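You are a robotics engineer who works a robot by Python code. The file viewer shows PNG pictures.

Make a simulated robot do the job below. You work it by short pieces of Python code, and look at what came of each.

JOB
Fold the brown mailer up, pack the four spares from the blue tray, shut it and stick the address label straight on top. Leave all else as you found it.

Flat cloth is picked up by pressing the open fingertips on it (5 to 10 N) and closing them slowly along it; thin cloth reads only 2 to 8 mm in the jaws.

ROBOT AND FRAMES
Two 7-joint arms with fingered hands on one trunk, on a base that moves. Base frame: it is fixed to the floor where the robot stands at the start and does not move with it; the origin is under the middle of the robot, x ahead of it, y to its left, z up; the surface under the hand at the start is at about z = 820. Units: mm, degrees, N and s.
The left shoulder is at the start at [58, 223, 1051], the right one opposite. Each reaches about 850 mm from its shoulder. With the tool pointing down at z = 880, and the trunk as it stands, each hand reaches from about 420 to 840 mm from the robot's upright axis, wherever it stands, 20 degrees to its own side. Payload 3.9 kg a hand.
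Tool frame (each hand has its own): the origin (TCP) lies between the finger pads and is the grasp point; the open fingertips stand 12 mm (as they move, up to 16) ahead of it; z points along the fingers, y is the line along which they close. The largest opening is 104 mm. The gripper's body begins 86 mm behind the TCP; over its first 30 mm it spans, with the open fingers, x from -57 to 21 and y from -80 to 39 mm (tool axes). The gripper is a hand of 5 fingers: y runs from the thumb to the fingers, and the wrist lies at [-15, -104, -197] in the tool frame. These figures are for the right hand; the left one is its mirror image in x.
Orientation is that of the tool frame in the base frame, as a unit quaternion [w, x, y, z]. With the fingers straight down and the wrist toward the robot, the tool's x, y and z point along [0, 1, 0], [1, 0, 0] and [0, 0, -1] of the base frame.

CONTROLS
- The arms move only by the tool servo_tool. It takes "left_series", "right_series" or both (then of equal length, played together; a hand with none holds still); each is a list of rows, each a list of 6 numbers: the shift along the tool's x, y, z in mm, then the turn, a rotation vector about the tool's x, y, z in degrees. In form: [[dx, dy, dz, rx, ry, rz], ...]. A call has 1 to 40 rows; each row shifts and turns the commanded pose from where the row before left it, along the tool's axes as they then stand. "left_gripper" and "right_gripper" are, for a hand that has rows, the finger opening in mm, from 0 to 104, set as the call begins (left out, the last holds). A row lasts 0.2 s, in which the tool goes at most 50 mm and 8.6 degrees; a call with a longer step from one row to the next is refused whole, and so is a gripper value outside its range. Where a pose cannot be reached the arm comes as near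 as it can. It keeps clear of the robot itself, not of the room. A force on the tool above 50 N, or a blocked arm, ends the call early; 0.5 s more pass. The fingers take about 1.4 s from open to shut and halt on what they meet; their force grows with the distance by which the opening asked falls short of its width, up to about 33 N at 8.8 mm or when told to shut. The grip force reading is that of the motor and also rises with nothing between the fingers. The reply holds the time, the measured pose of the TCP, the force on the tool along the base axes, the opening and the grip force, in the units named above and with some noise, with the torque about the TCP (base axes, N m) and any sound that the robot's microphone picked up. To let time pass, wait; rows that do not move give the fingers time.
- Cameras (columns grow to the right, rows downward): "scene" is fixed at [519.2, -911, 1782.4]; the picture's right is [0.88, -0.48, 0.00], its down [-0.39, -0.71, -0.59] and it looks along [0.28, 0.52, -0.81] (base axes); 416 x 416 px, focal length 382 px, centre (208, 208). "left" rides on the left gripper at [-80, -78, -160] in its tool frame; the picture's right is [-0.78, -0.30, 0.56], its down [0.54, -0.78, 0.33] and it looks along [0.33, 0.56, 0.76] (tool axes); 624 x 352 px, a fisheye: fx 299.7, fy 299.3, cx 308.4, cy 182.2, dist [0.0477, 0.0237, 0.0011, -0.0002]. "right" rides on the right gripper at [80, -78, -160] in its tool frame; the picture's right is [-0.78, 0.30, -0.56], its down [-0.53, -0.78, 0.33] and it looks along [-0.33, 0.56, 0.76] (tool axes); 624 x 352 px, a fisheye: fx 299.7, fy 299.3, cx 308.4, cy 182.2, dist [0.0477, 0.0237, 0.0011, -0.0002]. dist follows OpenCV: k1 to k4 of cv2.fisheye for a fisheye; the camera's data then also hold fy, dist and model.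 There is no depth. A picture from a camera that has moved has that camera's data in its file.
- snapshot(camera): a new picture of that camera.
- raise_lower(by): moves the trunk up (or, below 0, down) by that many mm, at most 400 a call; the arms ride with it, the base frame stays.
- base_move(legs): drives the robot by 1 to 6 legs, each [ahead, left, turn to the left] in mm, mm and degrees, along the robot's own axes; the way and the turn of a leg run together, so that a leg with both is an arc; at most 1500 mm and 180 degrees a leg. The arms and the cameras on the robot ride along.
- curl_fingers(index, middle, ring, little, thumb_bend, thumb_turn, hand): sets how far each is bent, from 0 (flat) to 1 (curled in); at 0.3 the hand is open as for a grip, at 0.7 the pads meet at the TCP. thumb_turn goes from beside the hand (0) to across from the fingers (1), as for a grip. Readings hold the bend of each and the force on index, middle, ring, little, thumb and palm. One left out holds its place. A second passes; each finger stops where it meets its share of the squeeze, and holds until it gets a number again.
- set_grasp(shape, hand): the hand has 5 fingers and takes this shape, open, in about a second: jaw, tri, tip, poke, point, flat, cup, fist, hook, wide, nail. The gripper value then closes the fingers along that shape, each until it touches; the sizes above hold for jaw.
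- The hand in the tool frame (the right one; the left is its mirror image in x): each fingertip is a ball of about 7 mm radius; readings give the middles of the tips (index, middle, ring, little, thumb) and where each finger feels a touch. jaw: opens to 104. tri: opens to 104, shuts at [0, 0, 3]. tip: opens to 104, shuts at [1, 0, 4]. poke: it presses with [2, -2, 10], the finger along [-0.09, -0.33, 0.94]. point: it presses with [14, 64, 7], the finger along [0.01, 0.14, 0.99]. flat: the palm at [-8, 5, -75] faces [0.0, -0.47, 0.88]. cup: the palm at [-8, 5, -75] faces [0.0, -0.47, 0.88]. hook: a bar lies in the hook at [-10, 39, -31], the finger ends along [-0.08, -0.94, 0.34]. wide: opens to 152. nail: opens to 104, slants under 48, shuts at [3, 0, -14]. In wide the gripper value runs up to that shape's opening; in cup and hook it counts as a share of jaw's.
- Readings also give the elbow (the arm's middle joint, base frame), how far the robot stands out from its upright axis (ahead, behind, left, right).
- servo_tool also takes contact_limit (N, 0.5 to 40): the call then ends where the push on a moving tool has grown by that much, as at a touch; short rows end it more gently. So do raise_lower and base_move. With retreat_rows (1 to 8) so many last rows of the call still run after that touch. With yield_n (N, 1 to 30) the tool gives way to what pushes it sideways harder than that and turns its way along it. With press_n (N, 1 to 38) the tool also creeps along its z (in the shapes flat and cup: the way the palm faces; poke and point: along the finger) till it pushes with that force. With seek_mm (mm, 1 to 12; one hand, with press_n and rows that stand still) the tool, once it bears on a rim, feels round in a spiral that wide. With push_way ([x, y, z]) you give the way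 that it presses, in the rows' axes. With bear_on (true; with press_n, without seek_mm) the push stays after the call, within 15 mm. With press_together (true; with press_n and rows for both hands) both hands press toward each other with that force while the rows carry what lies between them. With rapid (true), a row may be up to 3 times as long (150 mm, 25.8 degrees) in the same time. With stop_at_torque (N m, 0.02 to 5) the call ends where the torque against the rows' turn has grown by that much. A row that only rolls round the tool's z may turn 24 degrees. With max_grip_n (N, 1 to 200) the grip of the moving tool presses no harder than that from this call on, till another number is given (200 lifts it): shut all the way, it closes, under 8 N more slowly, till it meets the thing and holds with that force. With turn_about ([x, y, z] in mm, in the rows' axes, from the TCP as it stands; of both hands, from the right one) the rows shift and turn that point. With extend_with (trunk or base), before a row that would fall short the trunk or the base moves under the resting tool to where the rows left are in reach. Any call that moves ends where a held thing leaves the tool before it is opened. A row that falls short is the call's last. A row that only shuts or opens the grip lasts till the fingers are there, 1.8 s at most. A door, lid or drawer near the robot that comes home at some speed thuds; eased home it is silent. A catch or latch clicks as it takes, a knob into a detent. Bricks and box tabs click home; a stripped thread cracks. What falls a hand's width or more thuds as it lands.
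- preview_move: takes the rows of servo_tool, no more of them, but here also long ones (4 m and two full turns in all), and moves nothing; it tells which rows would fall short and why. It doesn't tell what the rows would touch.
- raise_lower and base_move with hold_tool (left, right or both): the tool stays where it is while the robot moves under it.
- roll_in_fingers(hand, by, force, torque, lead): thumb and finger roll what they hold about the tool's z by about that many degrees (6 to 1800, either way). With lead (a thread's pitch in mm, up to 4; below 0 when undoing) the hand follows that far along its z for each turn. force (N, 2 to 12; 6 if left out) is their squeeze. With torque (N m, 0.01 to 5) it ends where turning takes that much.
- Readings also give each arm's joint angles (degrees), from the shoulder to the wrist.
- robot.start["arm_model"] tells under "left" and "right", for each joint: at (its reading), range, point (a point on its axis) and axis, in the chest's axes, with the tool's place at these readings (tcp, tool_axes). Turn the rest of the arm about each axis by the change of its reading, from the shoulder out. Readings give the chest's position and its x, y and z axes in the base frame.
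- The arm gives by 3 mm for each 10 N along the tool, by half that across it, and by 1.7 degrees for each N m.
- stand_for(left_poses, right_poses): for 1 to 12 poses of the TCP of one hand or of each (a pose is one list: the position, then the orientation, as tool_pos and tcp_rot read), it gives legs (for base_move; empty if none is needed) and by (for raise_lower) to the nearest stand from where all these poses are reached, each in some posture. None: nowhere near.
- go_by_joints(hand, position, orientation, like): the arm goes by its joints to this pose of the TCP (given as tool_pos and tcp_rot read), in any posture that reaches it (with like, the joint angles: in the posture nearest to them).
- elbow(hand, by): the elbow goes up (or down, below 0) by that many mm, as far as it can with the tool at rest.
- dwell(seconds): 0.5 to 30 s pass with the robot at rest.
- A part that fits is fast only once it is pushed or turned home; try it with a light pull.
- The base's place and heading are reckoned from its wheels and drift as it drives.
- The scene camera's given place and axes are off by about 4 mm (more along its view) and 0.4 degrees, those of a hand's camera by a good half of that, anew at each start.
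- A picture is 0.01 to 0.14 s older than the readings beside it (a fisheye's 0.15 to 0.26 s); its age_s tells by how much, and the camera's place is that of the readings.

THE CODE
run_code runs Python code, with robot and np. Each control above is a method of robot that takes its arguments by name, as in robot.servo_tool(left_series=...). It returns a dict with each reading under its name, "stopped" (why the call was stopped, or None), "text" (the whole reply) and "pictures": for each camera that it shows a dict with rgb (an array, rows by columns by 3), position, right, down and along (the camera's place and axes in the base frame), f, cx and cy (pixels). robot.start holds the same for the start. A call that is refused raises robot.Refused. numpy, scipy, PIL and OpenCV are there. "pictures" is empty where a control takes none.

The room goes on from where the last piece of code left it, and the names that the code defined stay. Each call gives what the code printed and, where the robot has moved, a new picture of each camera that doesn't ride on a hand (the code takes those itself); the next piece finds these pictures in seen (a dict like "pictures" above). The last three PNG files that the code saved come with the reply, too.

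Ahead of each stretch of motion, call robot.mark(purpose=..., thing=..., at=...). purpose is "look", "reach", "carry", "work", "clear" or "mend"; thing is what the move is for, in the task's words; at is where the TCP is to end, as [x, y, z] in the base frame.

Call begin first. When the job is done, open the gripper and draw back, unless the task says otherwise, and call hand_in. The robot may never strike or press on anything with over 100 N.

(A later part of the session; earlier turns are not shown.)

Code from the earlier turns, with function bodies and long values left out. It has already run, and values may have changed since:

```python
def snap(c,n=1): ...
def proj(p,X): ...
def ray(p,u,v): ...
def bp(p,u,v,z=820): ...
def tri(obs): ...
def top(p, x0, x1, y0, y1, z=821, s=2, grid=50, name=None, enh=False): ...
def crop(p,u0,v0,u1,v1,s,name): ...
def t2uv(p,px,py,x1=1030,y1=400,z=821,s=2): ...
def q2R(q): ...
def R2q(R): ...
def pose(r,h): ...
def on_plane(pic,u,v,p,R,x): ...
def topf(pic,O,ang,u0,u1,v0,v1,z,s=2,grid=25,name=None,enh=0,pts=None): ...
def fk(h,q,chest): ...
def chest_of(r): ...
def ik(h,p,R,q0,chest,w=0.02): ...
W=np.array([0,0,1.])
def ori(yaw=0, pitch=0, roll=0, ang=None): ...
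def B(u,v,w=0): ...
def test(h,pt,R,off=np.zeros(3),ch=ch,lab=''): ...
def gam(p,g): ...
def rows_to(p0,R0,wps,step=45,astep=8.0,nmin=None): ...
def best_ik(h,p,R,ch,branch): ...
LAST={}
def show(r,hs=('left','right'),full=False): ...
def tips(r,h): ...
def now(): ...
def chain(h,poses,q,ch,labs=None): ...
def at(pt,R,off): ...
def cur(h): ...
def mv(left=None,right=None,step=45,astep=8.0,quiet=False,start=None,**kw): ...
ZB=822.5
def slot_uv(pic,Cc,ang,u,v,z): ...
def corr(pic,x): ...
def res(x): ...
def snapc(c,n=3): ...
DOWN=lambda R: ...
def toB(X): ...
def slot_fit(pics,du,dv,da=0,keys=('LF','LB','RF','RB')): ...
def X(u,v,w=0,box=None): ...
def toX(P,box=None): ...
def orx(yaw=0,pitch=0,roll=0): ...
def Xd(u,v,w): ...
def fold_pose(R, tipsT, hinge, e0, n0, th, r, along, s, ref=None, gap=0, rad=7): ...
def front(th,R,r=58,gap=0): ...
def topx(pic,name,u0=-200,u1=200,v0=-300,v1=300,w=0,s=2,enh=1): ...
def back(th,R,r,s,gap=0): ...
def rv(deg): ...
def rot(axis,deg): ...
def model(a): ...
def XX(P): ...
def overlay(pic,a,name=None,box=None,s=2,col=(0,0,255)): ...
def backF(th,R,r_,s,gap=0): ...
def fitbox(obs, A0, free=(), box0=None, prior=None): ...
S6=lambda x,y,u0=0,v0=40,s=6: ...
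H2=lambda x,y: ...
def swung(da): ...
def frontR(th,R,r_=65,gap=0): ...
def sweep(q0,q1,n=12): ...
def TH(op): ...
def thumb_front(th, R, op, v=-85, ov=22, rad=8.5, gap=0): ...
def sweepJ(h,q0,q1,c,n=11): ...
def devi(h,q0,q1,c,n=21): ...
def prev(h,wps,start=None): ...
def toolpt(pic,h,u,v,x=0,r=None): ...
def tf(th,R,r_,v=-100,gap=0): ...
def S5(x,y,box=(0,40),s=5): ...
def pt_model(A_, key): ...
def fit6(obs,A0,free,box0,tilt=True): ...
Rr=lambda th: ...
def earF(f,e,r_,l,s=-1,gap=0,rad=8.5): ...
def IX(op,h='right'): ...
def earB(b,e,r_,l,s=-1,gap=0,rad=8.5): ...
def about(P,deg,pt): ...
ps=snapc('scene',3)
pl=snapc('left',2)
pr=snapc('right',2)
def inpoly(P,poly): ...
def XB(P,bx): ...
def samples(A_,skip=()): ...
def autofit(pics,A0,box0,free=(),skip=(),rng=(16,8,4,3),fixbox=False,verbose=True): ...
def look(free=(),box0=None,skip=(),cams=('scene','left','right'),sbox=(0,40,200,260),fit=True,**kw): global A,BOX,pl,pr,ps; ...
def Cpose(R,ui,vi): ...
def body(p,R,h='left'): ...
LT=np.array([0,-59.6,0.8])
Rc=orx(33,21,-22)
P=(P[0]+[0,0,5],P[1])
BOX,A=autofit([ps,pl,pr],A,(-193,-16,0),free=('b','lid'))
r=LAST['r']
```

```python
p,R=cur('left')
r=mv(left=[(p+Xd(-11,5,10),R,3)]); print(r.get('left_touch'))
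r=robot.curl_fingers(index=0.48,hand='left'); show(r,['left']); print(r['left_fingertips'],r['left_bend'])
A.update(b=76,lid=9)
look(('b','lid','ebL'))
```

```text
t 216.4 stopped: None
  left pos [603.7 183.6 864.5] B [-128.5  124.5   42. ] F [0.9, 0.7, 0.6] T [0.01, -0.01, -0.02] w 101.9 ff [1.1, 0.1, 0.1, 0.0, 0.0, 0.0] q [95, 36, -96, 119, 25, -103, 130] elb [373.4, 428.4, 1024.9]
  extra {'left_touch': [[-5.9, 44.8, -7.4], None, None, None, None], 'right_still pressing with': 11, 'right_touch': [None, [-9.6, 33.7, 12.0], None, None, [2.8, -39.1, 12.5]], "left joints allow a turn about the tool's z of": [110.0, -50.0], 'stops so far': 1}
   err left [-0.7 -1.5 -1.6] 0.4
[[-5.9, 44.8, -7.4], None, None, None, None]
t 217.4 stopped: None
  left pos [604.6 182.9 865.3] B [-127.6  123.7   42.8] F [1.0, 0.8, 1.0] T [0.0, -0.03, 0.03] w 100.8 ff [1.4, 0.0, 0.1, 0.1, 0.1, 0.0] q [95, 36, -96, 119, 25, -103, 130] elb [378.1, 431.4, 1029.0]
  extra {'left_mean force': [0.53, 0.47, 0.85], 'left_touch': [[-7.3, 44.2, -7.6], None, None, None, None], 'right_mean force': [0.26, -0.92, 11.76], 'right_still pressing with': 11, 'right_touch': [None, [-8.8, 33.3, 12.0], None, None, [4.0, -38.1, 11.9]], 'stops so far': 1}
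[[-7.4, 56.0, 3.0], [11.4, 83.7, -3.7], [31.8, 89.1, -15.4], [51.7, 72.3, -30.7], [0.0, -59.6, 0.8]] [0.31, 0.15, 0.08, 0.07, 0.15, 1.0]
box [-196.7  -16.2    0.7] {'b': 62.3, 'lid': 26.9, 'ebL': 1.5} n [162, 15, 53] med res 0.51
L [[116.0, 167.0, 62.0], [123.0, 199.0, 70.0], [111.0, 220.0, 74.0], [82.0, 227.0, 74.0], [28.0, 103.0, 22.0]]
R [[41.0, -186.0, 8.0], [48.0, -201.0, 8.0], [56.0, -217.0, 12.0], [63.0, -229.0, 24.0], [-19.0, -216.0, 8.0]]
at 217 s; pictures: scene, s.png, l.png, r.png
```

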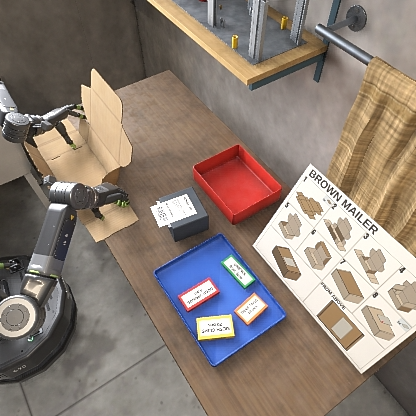

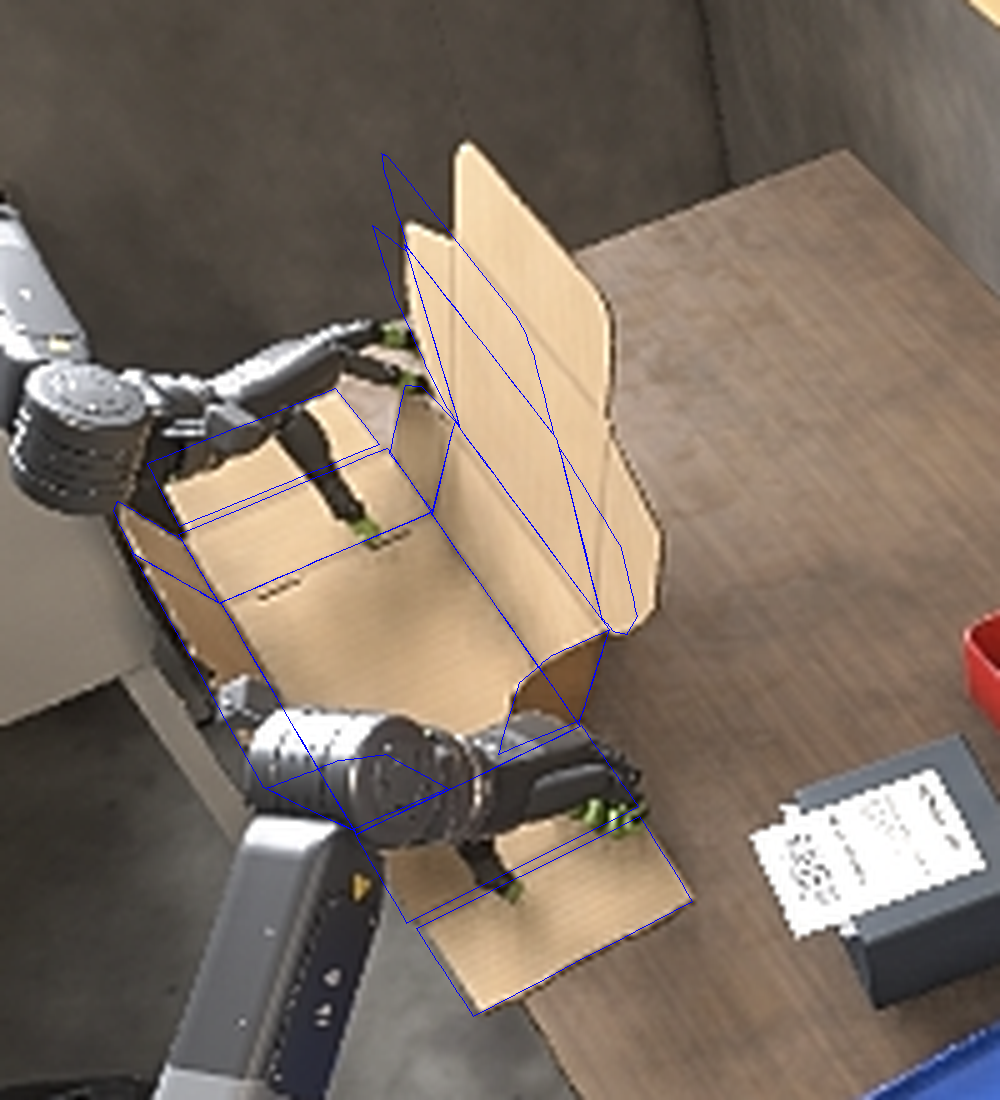

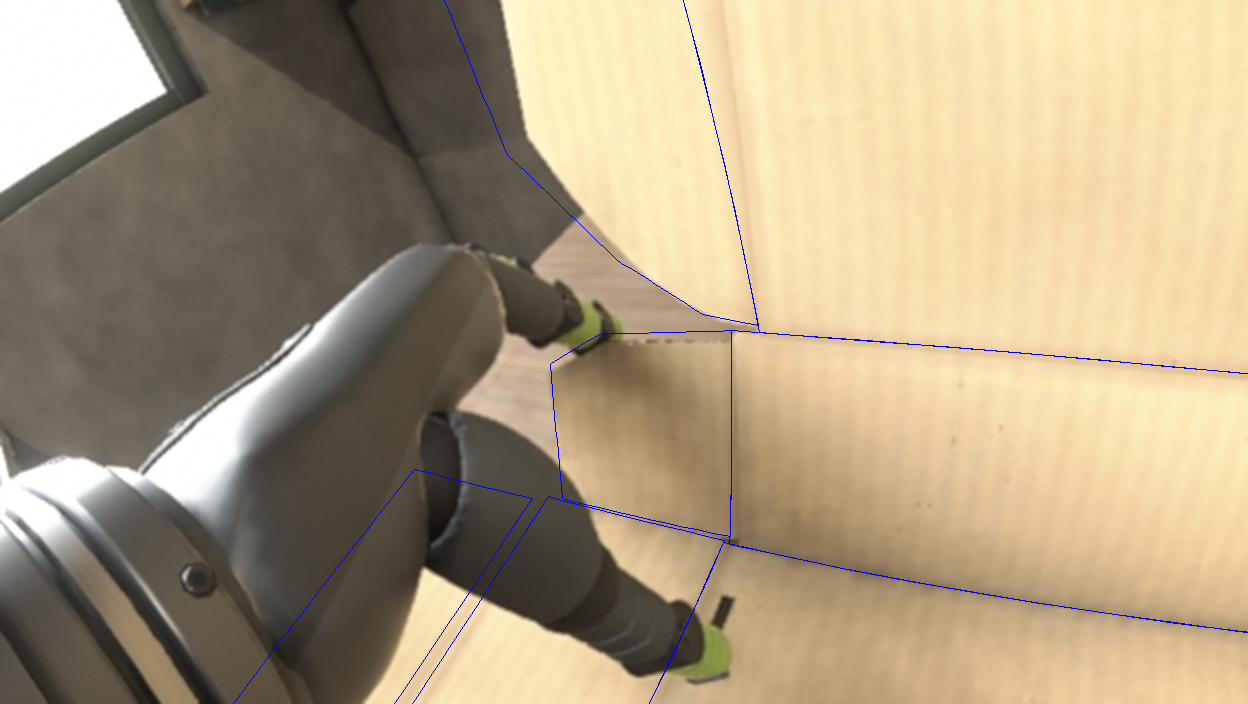

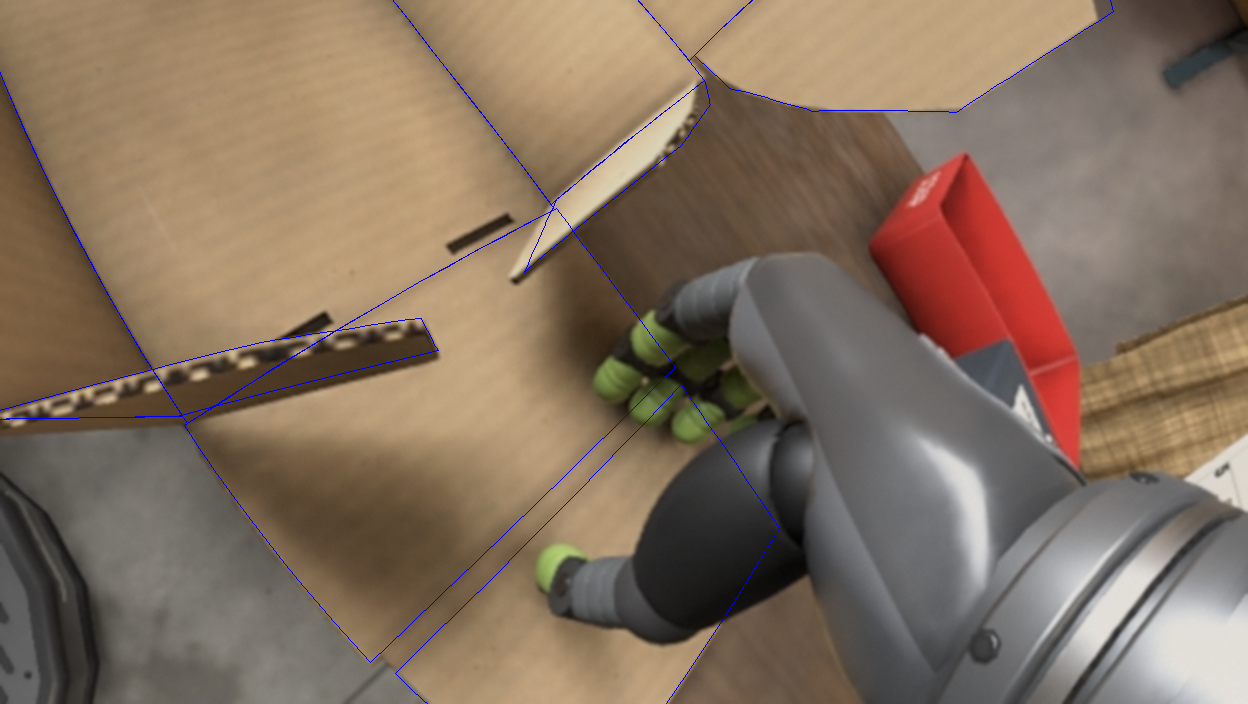

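```python
A.update(b=68,lid=9,ebL=0)
p,R=cur('left')
Rc=orx(32,25,-22)
CT=np.array([-6,36,-22.])
def Cp(R,uc,vc,h=7):
    p=X(uc,vc,0)-R@CT; th=p+R@LT; return p+W*(ZB+h-th[2]),R
Pb=Cp(Rc,114,168,12); Pf=Cp(Rc,85,156,9)
for P in (Pb,Pf): print('thumb',toX(P[0]+P[1]@LT).round(),'contact',toX(P[0]+P[1]@CT).round(),'tip',toX(P[0]+P[1]@np.array([-6,34,4])).round(),'tip open',toX(P[0]+P[1]@np.array([-6,55,4])).round(),'MCP',toX(P[0]+P[1]@np.array([-6,40,-66])).round(),'heel',toX(P[0]+P[1]@np.array([0,-80,-105])).round(),'wr',toX(P[0]+P[1]@np.array([15,-104,-197])).round())
prev('left',[Pb,Pf])
```

```text
thumb [ 58. 113.  12.] contact [114. 168.  71.] tip [127. 165.  48.] tip open [141. 178.  56.] MCP [ 93. 173. 109.] heel [-13. 107.  93.] wr [-86. 110. 155.]
thumb [ 29. 101.   9.] contact [ 85. 156.  68.] tip [ 98. 153.  45.] tip open [112. 166.  53.] MCP [ 64. 161. 106.] heel [-42.  95.  90.] wr [-115.   98.  152.]
every row is in reach
left fingertips at the last pose, as now bent (base frame): [[644.0, 214.0, 876.0], [647.0, 247.0, 886.0], [632.0, 265.0, 890.0], [602.0, 268.0, 890.0], [567.0, 140.0, 831.0]]
at 217 s; pictures: scene
```

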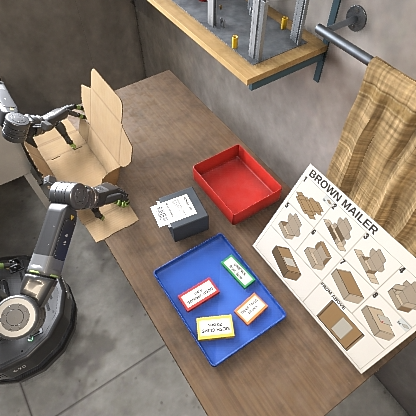

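```python
Pb=Cp(Rc,112,168,14)
r=mv(left=[Pb+(3,)])
r=robot.curl_fingers(index=0.5,hand='left'); show(r,['left']); print(r['left_fingertips'],r['left_bend'])
if r['left_bend'][0]>0.44:
    Pm=Cp(Rc,98,162,15)
    r=mv(left=[Pm+(2,),Pf+(3,)]); print(r.get('left_touch'))
    A.update(b=84)
look(('b','lid','ebL'))
```

```text
t 218.5 stopped: None
  left pos [629.2 196.8 859.6] B [-101.9  135.4   37.1] F [-0.3, -0.3, 0.0] T [0.04, -0.01, 0.02] w 99.4 ff [0.1, 0.1, 0.0, 0.0, 0.0, 0.1] q [94, 36, -97, 115, 20, -101, 129] elb [374.8, 429.8, 1024.8]
  extra {'right_still pressing with': 11, 'right_touch': [[10.1, 35.9, 11.2], [-9.1, 32.5, 12.2], None, None, [3.6, -37.5, 12.1]], "left joints allow a turn about the tool's z of": [110.0, -50.0], 'stops so far': 1}
   err left [ 0.2  1.3 -0.9] 0.3
t 219.6 stopped: None
  left pos [629.  196.8 859.4] B [-102.1  135.4   36.9] F [0.2, 0.2, -0.1] T [0.01, 0.01, -0.02] w 93.7 ff [0.0, 0.0, 0.0, 0.0, 0.1, 0.0] q [94, 36, -97, 115, 20, -101, 129] elb [374.8, 429.8, 1024.8]
  extra {'left_mean force': [-0.31, 0.16, -0.03], 'right_mean force': [1.23, -0.1, 11.09], 'right_still pressing with': 11, 'right_touch': [[10.2, 36.5, 12.4], [-8.5, 32.4, 11.9], None, None, [4.6, -39.0, 10.5]], 'stops so far': 1}
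[[-5.9, 48.9, 5.3], [11.4, 83.7, -3.7], [31.8, 89.1, -15.4], [51.7, 72.3, -30.7], [0.0, -59.6, 0.8]] [0.35, 0.15, 0.08, 0.07, 0.15, 1.0]
box [-196.6  -17.1    0.6] {'b': 66.4, 'lid': 7.2, 'ebL': -1.3} n [191, 21, 56] med res 0.48
L [[135.0, 177.0, 54.0], [146.0, 212.0, 68.0], [133.0, 232.0, 72.0], [104.0, 239.0, 71.0], [55.0, 115.0, 13.0]]
R [[42.0, -185.0, 10.0], [49.0, -200.0, 10.0], [56.0, -216.0, 13.0], [64.0, -229.0, 25.0], [-19.0, -217.0, 10.0]]
at 220 s; pictures: scene, s.png, l.png, r.png
```

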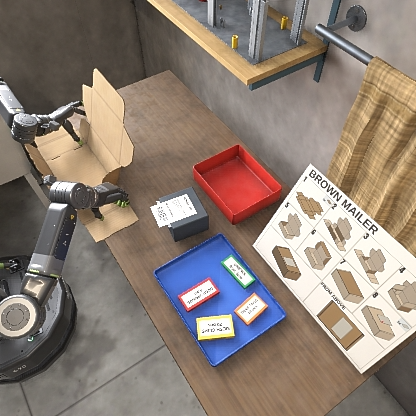

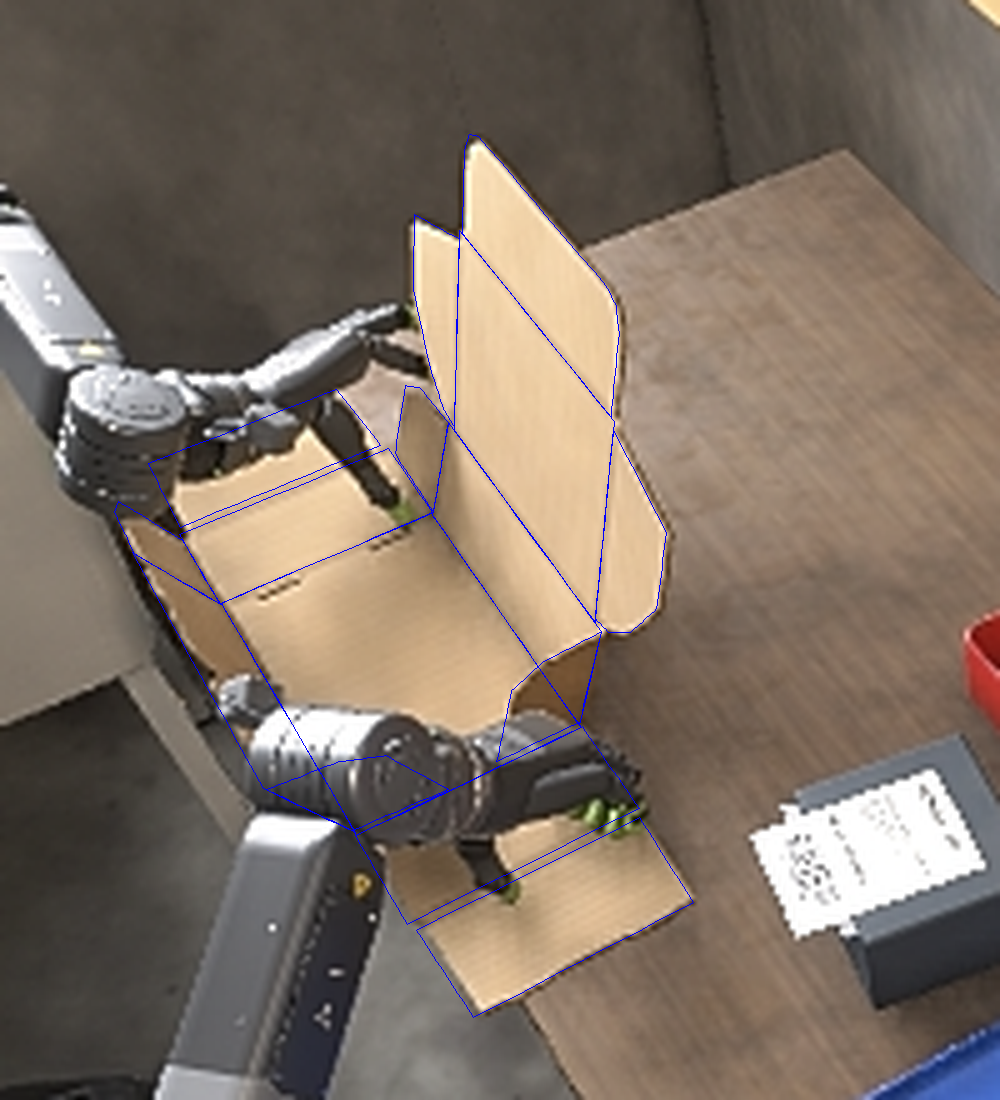

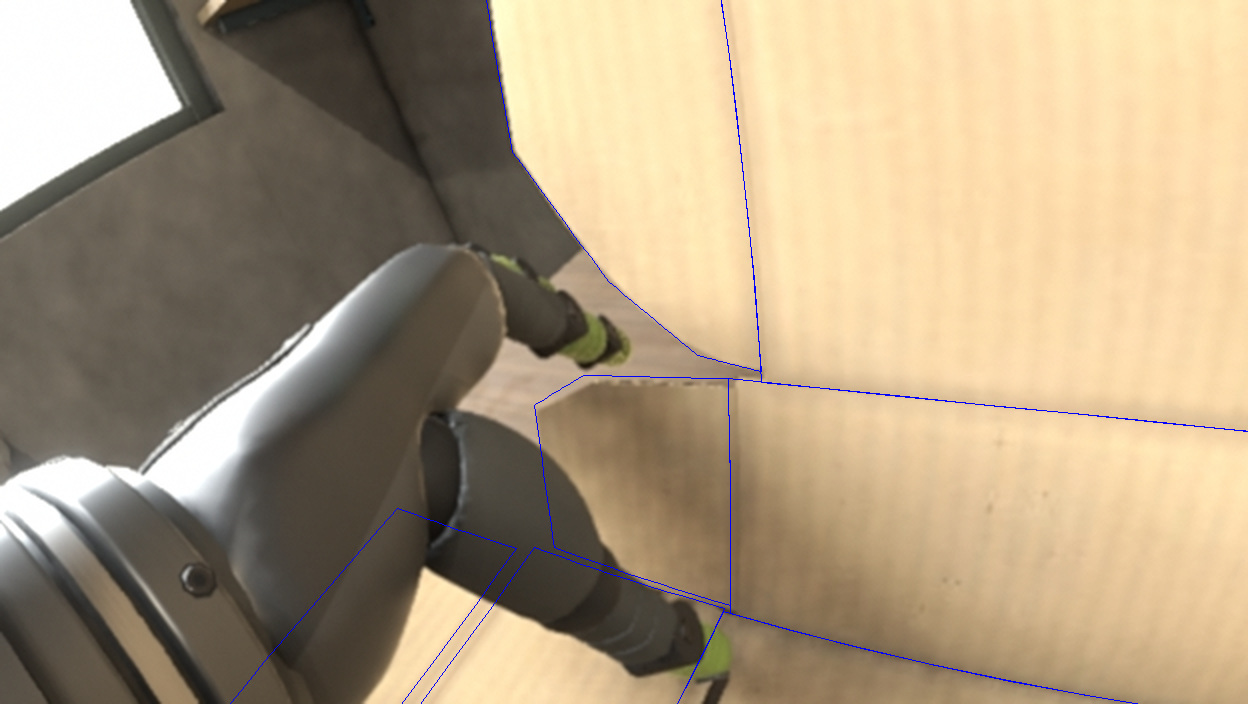

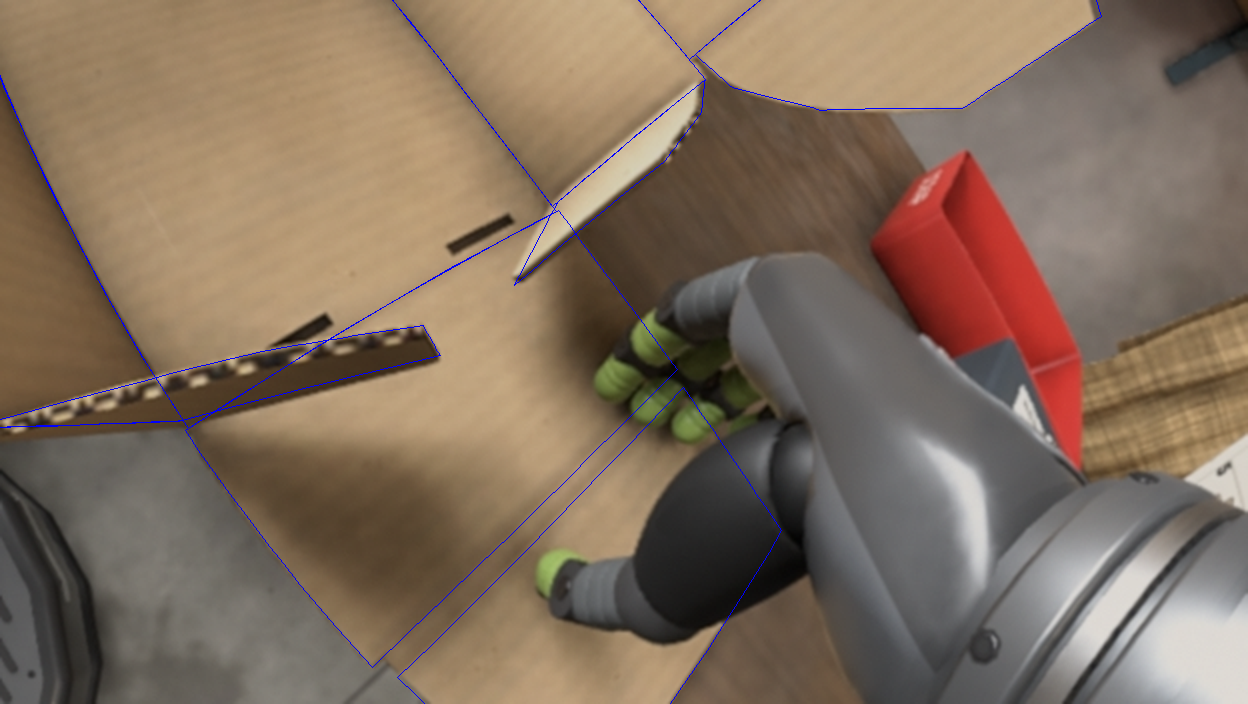

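```python
r=robot.curl_fingers(index=0.52,hand='left'); show(r,['left']); print(r['left_fingertips'],r['left_bend'],r['left_finger_force']); print(r['text'][-600:])
```

```text
t 220.9 stopped: None
  left pos [629.  196.5 859.6] B [-102.1  135.1   37.1] F [0.0, 0.6, 0.0] T [0.03, -0.02, 0.0] w 84.4 ff [0.0, 0.0, 0.0, 0.0, 0.0, 0.0] q [94, 36, -97, 115, 20, -101, 129] elb [374.8, 429.8, 1024.8]
  extra {'left_mean force': [-0.16, -0.3, 0.16], 'right_mean force': [1.74, 0.16, 11.15], 'right_still pressing with': 11, 'right_touch': [None, [-9.6, 33.3, 12.1], None, None, [3.7, -40.6, 12.5]], 'stops so far': 1}
[[-5.8, 39.3, 6.1], [11.4, 83.7, -3.7], [31.8, 89.1, -15.4], [51.7, 72.3, -30.7], [0.0, -59.6, 0.8]] [0.44, 0.15, 0.08, 0.07, 0.14, 0.99] 0.1
finger forces: [0.0, 4.6, 0.1, 0.0, 5.4, 0.1]
right_fingertips: [[6.0, 33.8, 3.7], [-11.1, 34.3, 3.9], [-28.3, 35.2, 0.3], [-42.8, 37.0, -11.5], [-0.5, -36.1, 2.2]]
right_touch: [-, [-9.6, 33.3, 12.1], -, -, [3.7, -40.6, 12.5]]
right_joint angles: [66.3, 49.9, -50.0, 109.5, 61.0, -74.0, 20.6]
right_elbow: [294.7, -435.1, 939.5]
trunk travel left (down, up): [-176.0, 215.0]
robot x, y, heading: [39.6, 30.4, -0.1]
stands out: [642.0, 423.0, 466.0, 543.0]
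chest position: [62.6, 29.3, 1057.7]
chest axes: [[0.9861, -0.0011, -0.1664], [0.0012, 1.0, 0.0002], [0.1664, -0.0004, 0.9861]]
stops so far: 1
at 221 s; pictures: scene
```

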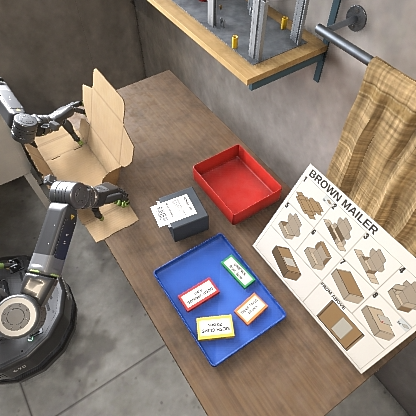

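```python
Pm=Cp(Rc,99,162,15); Pf=Cp(Rc,86,156,10)
p,R=cur('left')
r=mv(left=[(p,R,2),Pm+(3,),Pf+(3,)],max_grip_n=200); print(r.get('left_touch'),r['left_fingertips'],r['left_bend'])
A.update(b=83)
look(('b','lid','ebL'))
```

```text
t 223.1 stopped: None
  left pos [604.1 178.2 857.2] B [-128.6  119.1   34.7] F [0.9, 0.8, 2.1] T [-0.08, 0.12, -0.03] w 76.9 ff [0.2, 0.0, 0.1, 0.0, 2.4, 0.1] q [94, 34, -98, 119, 20, -106, 132] elb [381.9, 419.8, 1020.4]
  extra {'left_touch': [None, None, None, None, [4.7, -64.3, 6.8]], 'right_still pressing with': 11, 'right_touch': [None, [-9.3, 34.6, 12.1], None, None, [3.2, -40.5, 11.8]], "left joints allow a turn about the tool's z of": [110.0, -40.0], 'stops so far': 1}
   err left [-0.7 -1.8  0.7] 0.3
[None, None, None, None, [4.7, -64.3, 6.8]] [[-6.7, 33.2, 2.4], [11.4, 83.7, -3.7], [31.8, 89.1, -15.4], [51.7, 72.3, -30.7], [-1.2, -59.1, 2.1]] [0.51, 0.15, 0.08, 0.07, 0.15, 0.97]
box [-196.3  -17.     0.4] {'b': 84.1, 'lid': 3.8, 'ebL': 2.6} n [176, 19, 53] med res 0.51
L [[96.0, 151.0, 48.0], [118.0, 197.0, 66.0], [106.0, 217.0, 70.0], [76.0, 223.0, 69.0], [30.0, 98.0, 10.0]]
R [[41.0, -185.0, 10.0], [49.0, -200.0, 10.0], [56.0, -216.0, 14.0], [63.0, -229.0, 25.0], [-20.0, -219.0, 11.0]]
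at 224 s; pictures: scene, s.png, l.png, r.png
```

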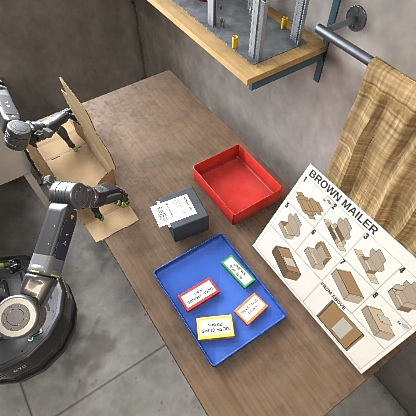

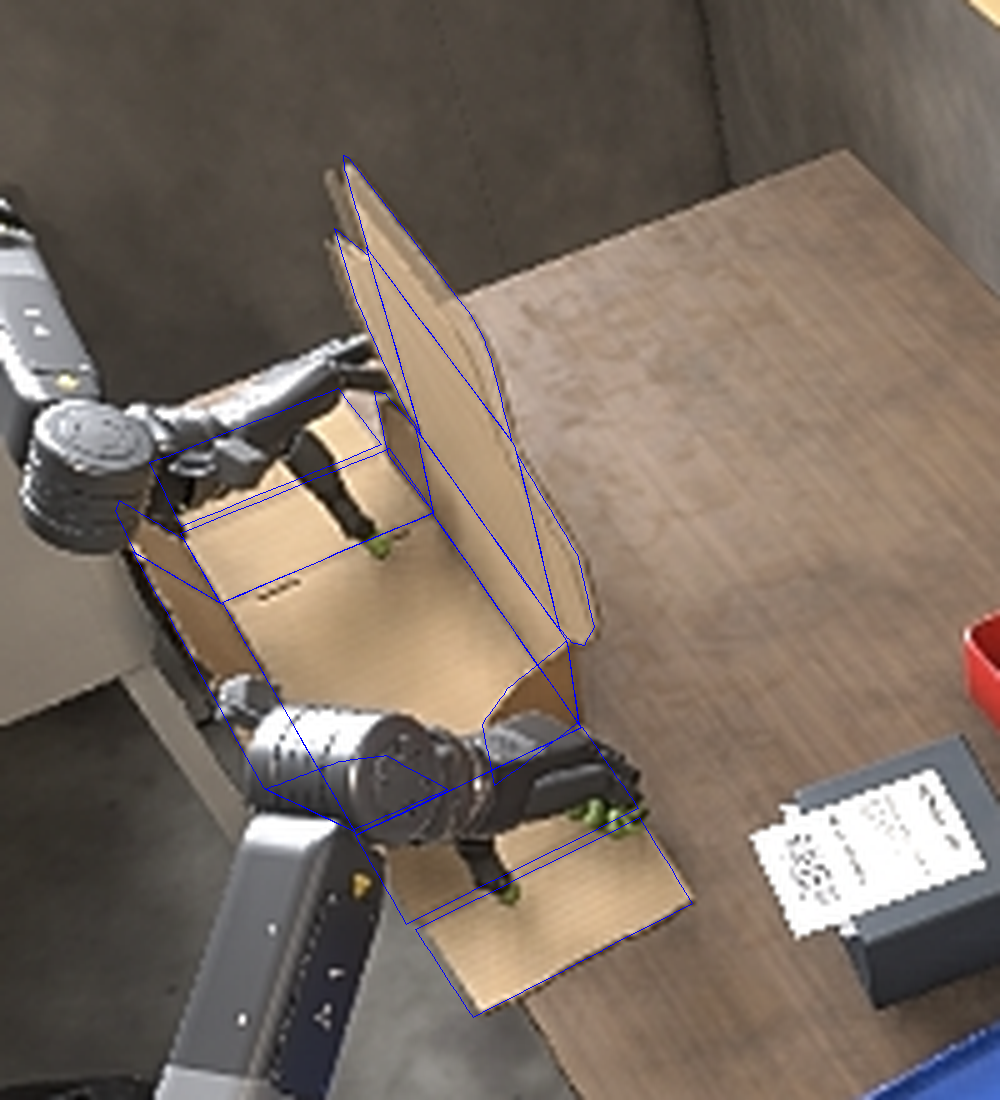

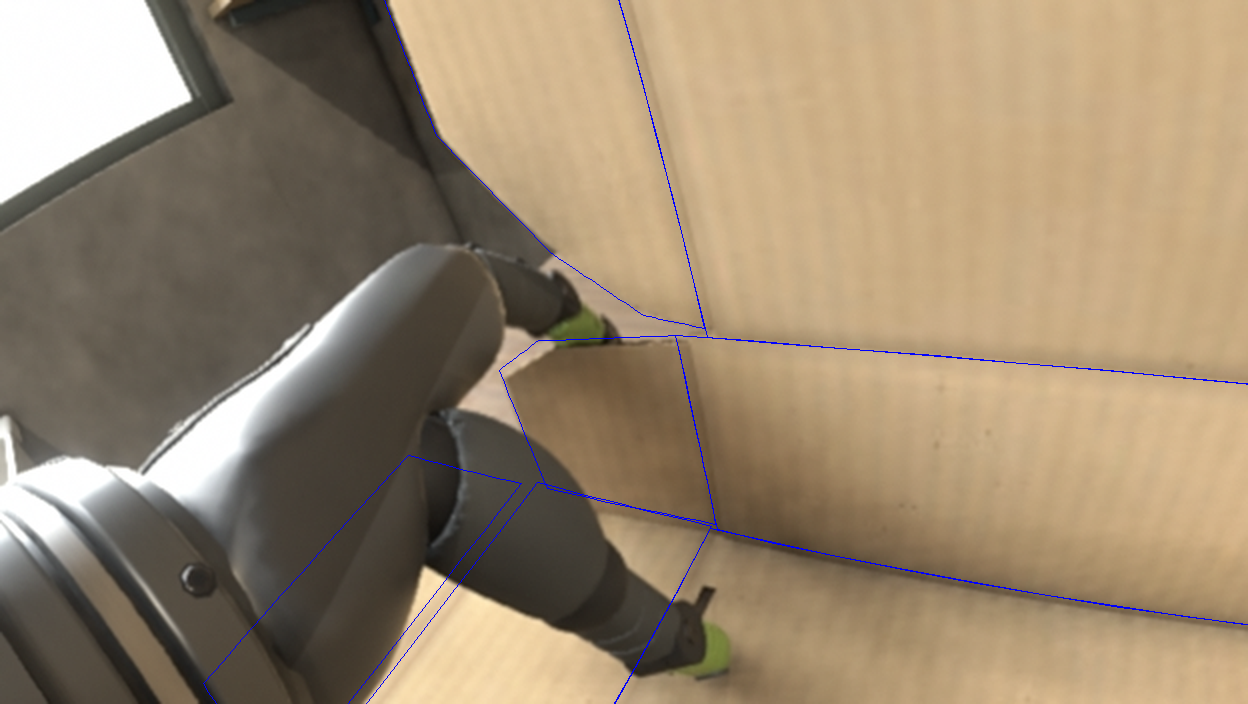

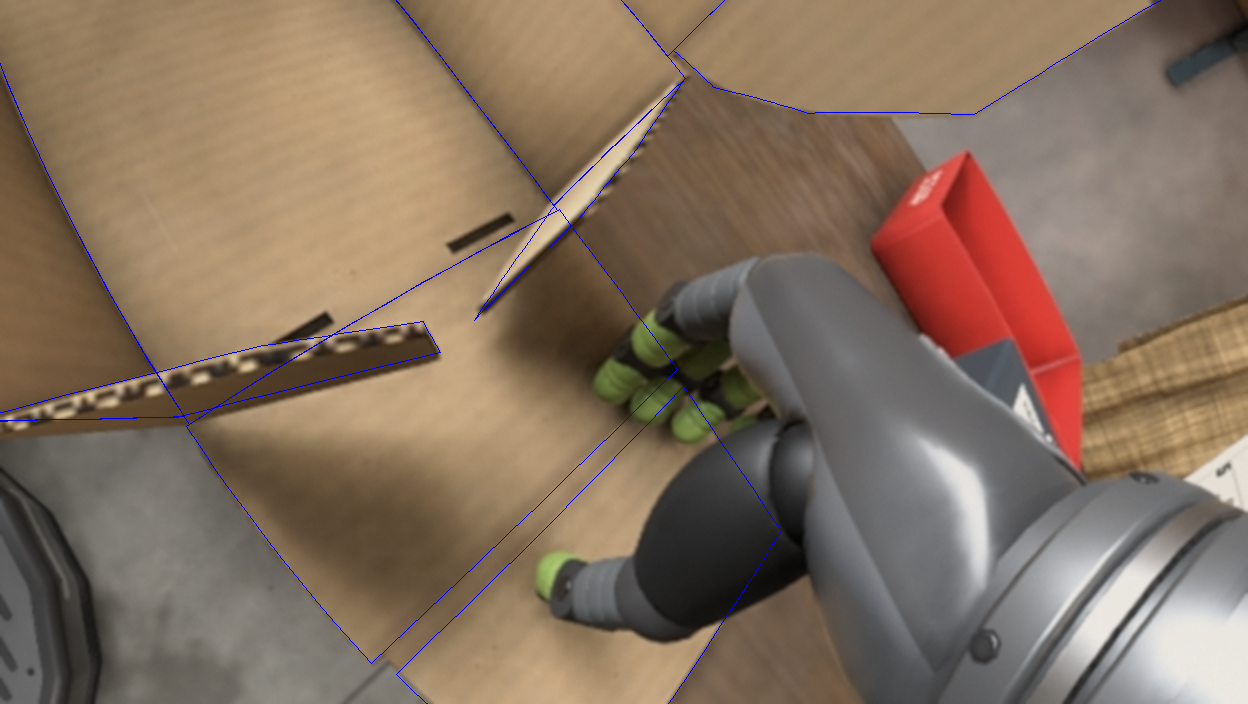

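```python
pL,RL=cur('left')
robot.mark(purpose='work',thing='base of the mailer (hold it down)',at=[float(k) for k in pL])
r=robot.servo_tool(left_series=[[0,0,0,0,0,0]]*6,press_n=17,push_way=DOWN(RL),bear_on=True); show(r); print(r['left_fingertips'],r['left_bend'])
look(('b','lid','ebL'))
```

```text
t 225.6 stopped: None
  left pos [601.9 179.2 854.5] B [-130.7  120.2   32. ] F [-2.5, 3.3, 17.2] T [-0.61, 0.71, -0.26] w 75.5 ff [0.2, 0.0, 0.0, 0.1, 17.1, 0.0] q [93, 34, -98, 119, 20, -106, 132] elb [382.7, 421.1, 1015.4]
  right pos [ 580.3 -165.2  835. ] B [-182.6 -220.9   12.5] F [0.2, -1.8, 11.1] T [-0.07, 0.02, -0.03] w 54.3 ff [0.4, 4.5, 0.1, 0.1, 5.7, 0.0] q [66, 50, -50, 109, 61, -74, 20] elb [294.5, -435.1, 940.1]
  extra {'left_mean force': [-1.42, 3.32, 14.31], 'left_still pressing with': 17, 'left_touch': [None, None, None, None, [3.0, -64.4, 8.2]], 'right_mean force': [0.56, -1.21, 10.72], 'right_still pressing with': 11, 'right_touch': [[10.0, 36.3, 12.0], [-8.9, 33.6, 11.7], None, None, [4.1, -39.1, 12.4]], "left joints allow a turn about the tool's z of": [120.0, -40.0], 'stops so far': 1}
[[-5.7, 33.0, 4.2], [11.4, 83.7, -3.7], [31.8, 89.1, -15.4], [51.7, 72.3, -30.7], [-1.4, -57.0, 2.1]] [0.5, 0.15, 0.08, 0.07, 0.33, 0.97]
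box [-195.9  -17.2    0.5] {'b': 89.2, 'lid': 2.2, 'ebL': 2.4} n [176, 23, 53] med res 0.49
L [[94.0, 153.0, 43.0], [116.0, 198.0, 62.0], [104.0, 218.0, 66.0], [74.0, 225.0, 65.0], [29.0, 100.0, 9.0]]
R [[40.0, -185.0, 9.0], [48.0, -200.0, 9.0], [55.0, -216.0, 12.0], [62.0, -229.0, 24.0], [-21.0, -218.0, 9.0]]
at 226 s; pictures: scene, s.png, l.png, r.png
```

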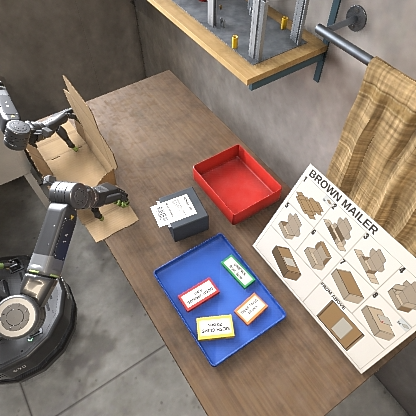

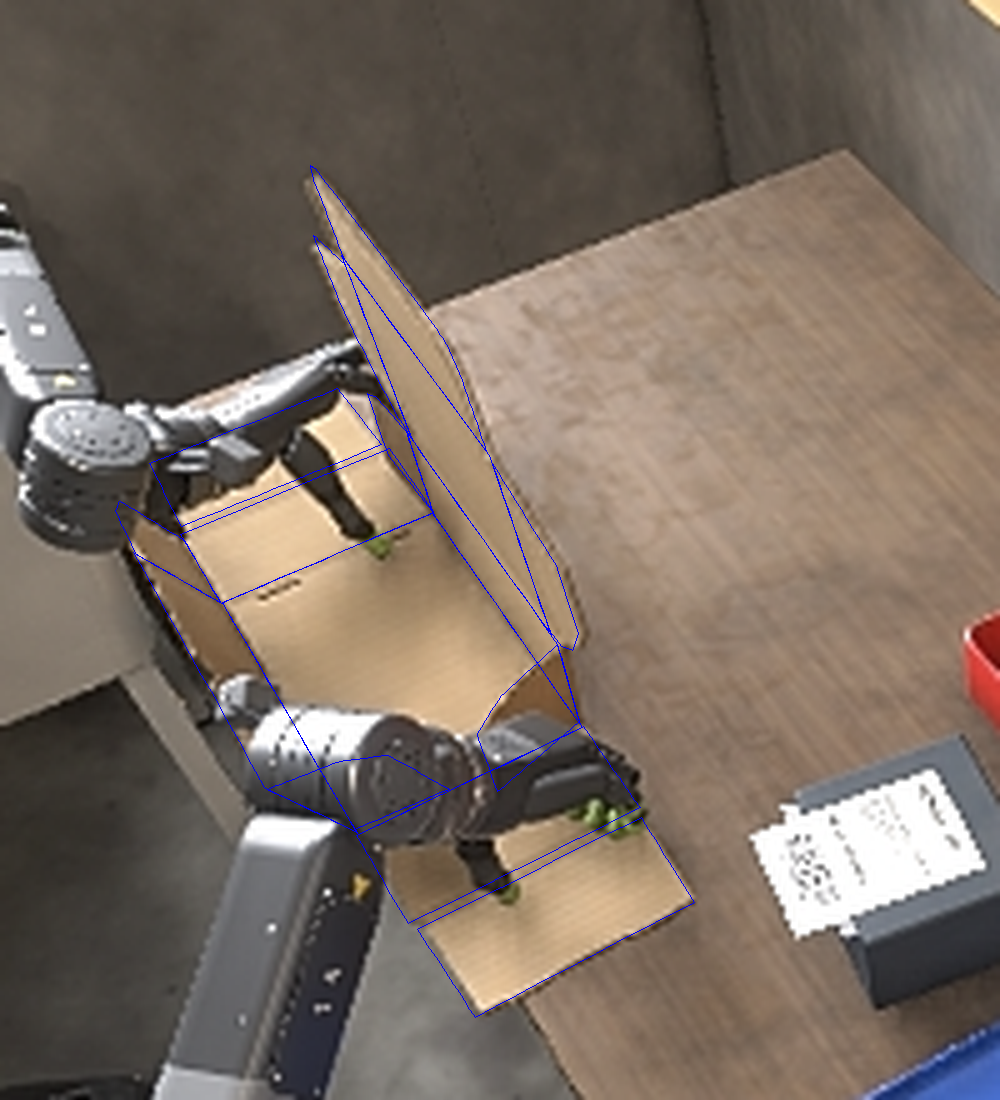

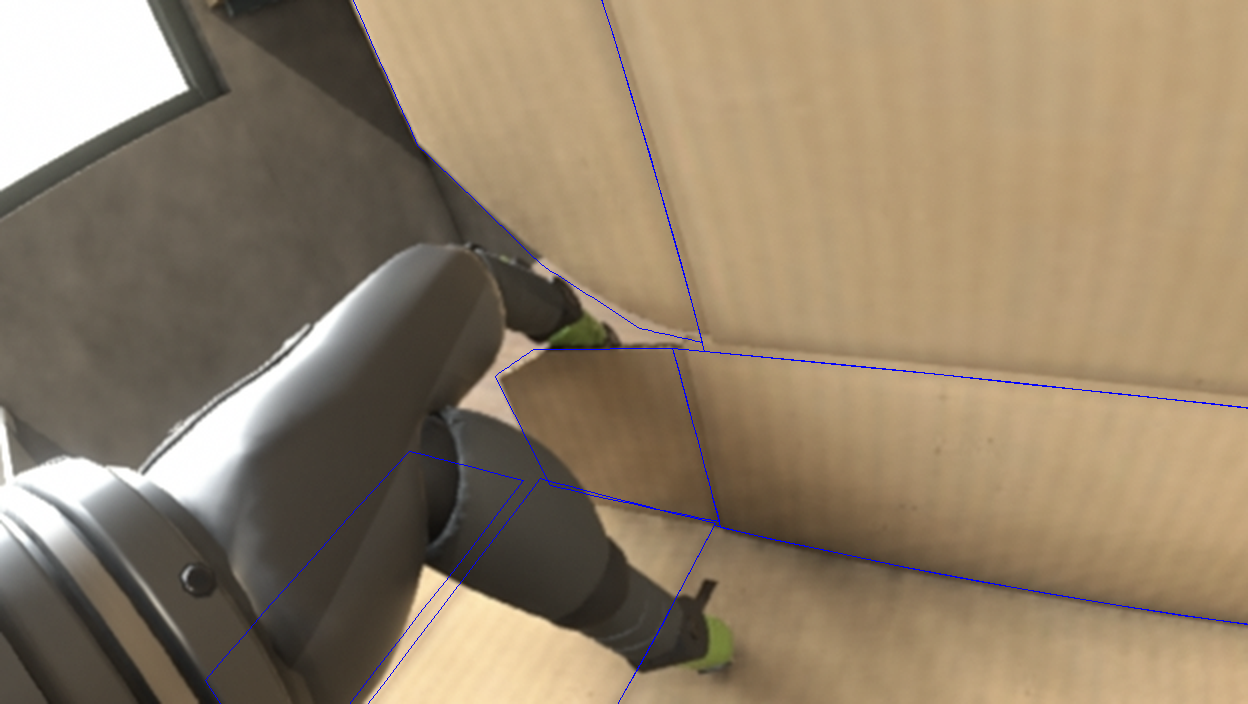

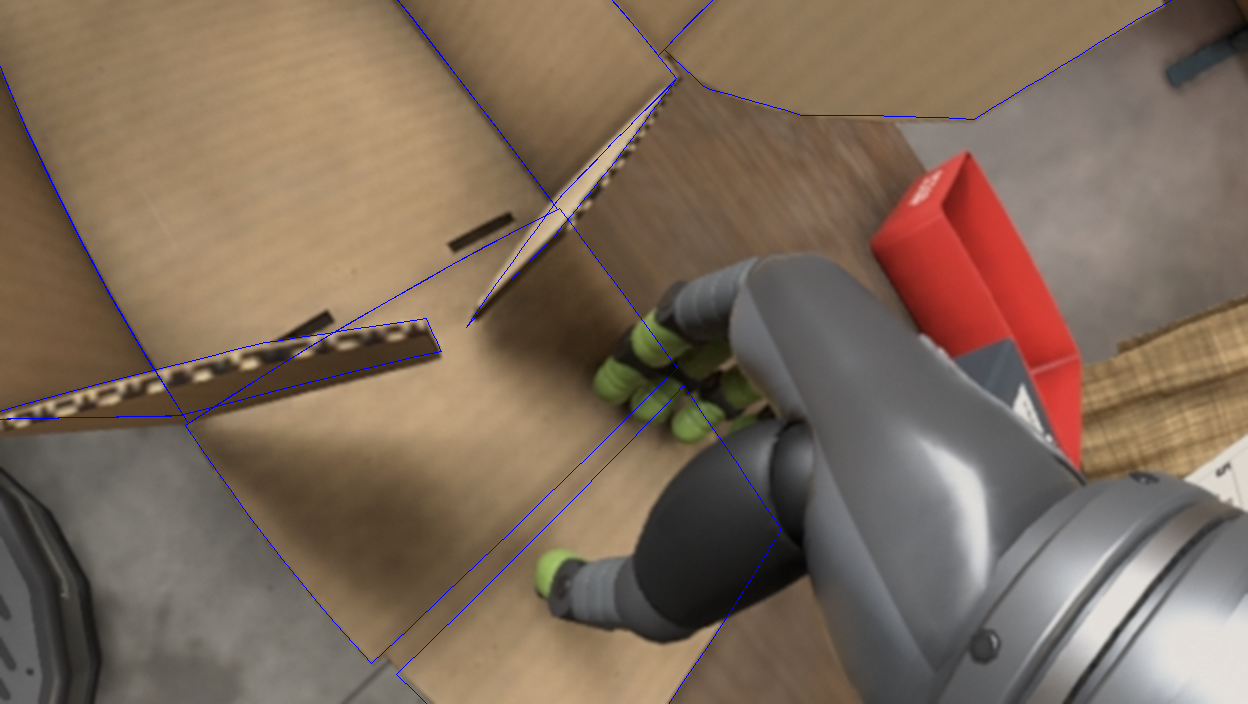

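```python
A.update(b=87,lid=4,ebL=2)
def flap(th,al,rin,u,s=-1,gap=0,rad=8.5):
    d=lambda a:np.array([0,s*np.cos(np.radians(a)),np.sin(np.radians(a))])
    n=lambda a:np.array([0,-s*np.sin(np.radians(a)),np.cos(np.radians(a))])
    return np.array([u,s*119,-1.25])+80*d(th)+7*d(th+al/2)+rin*d(th+al)-(rad+gap)*n(th+al)
OP=50
p,R=cur('right')
ap=[(p+[0,0,22],R,2),at(X(-75,-290,38),orx(48,25),TH(OP))+(3,),at(X(-92,-306,5),orx(58,43),TH(OP))+(2,),at(X(-78,-292,-20),orx(60,47),TH(OP))+(2,),at(XX(flap(0,0,60,-61,gap=12)),orx(60,48),TH(OP))+(2,)]
st1=[at(XX(flap(th,0,ri,u,gap=g)),orx(60,48-th*0.13),TH(OP)) for th,ri,u,g in ((4,60,-60,9),(10,59,-58,7),(19,58,-55,5),(30,57,-52,2),(44,56,-49,0),(58,55,-46,0),(72,54,-44,0),(84,54,-42,0))]
prev('right',ap+st1)
robot.mark(purpose='reach',thing='right side flap of the mailer',at=[float(k) for k in ap[-1][0]])
r=mv(right=ap,right_gripper=OP,max_grip_n=200); show(r,['left'])
look(('b','lid','f'))
```

```text
every row is in reach
right fingertips at the last pose, as now bent (base frame): [[538.0, -58.0, 994.0], [554.0, -64.0, 994.0], [568.0, -73.0, 997.0], [580.0, -85.0, 1008.0], [520.0, -111.0, 953.0]]
t 229.7 stopped: None
  right pos [ 520.9 -216.8  820.5] B [-246.4 -267.    -2. ] F [-0.2, 0.4, -0.4] T [-0.02, 0.05, 0.02] w 49.8 ff [0.1, 0.0, 0.1, 0.1, 0.1, 0.0] q [18, 57, -12, 97, 139, -55, -82] elb [146.7, -467.1, 873.4]
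  extra {'left_still pressing with': 17, 'left_touch': [[-5.6, 34.6, -30.4], None, None, None, [2.9, -63.7, 7.6]], "right joints allow a turn about the tool's z of": [50.0, -130.0], 'stops so far': 1}
   err right [-2.  -1.4 -6.1] 0.6
t 229.7 stopped: None
  left pos [602.4 178.8 854.8] B [-130.2  119.8   32.3] F [-1.5, 3.9, 17.1] T [-0.55, 0.7, -0.26] w 74.6 ff [1.3, 0.1, 0.1, 0.1, 15.9, 0.0] q [93, 34, -98, 119, 20, -106, 132] elb [382.7, 421.1, 1015.4]
  extra {'left_still pressing with': 17, 'left_touch': [[-5.6, 34.6, -30.4], None, None, None, [2.9, -63.7, 7.6]], "right joints allow a turn about the tool's z of": [50.0, -130.0], 'stops so far': 1}
box [-194.5  -19.2    0.8] {'b': 90.3, 'lid': 1.4, 'f': 62.1} n [190, 21, 124] med res 0.6
L [[94.0, 153.0, 43.0], [116.0, 199.0, 63.0], [104.0, 219.0, 67.0], [74.0, 226.0, 65.0], [29.0, 102.0, 9.0]]
R [[-48.0, -223.0, 18.0], [-33.0, -232.0, 19.0], [-20.0, -242.0, 22.0], [-10.0, -256.0, 32.0], [-65.0, -264.0, -29.0]]
at 230 s; pictures: scene, s.png, l.png, r.png
```

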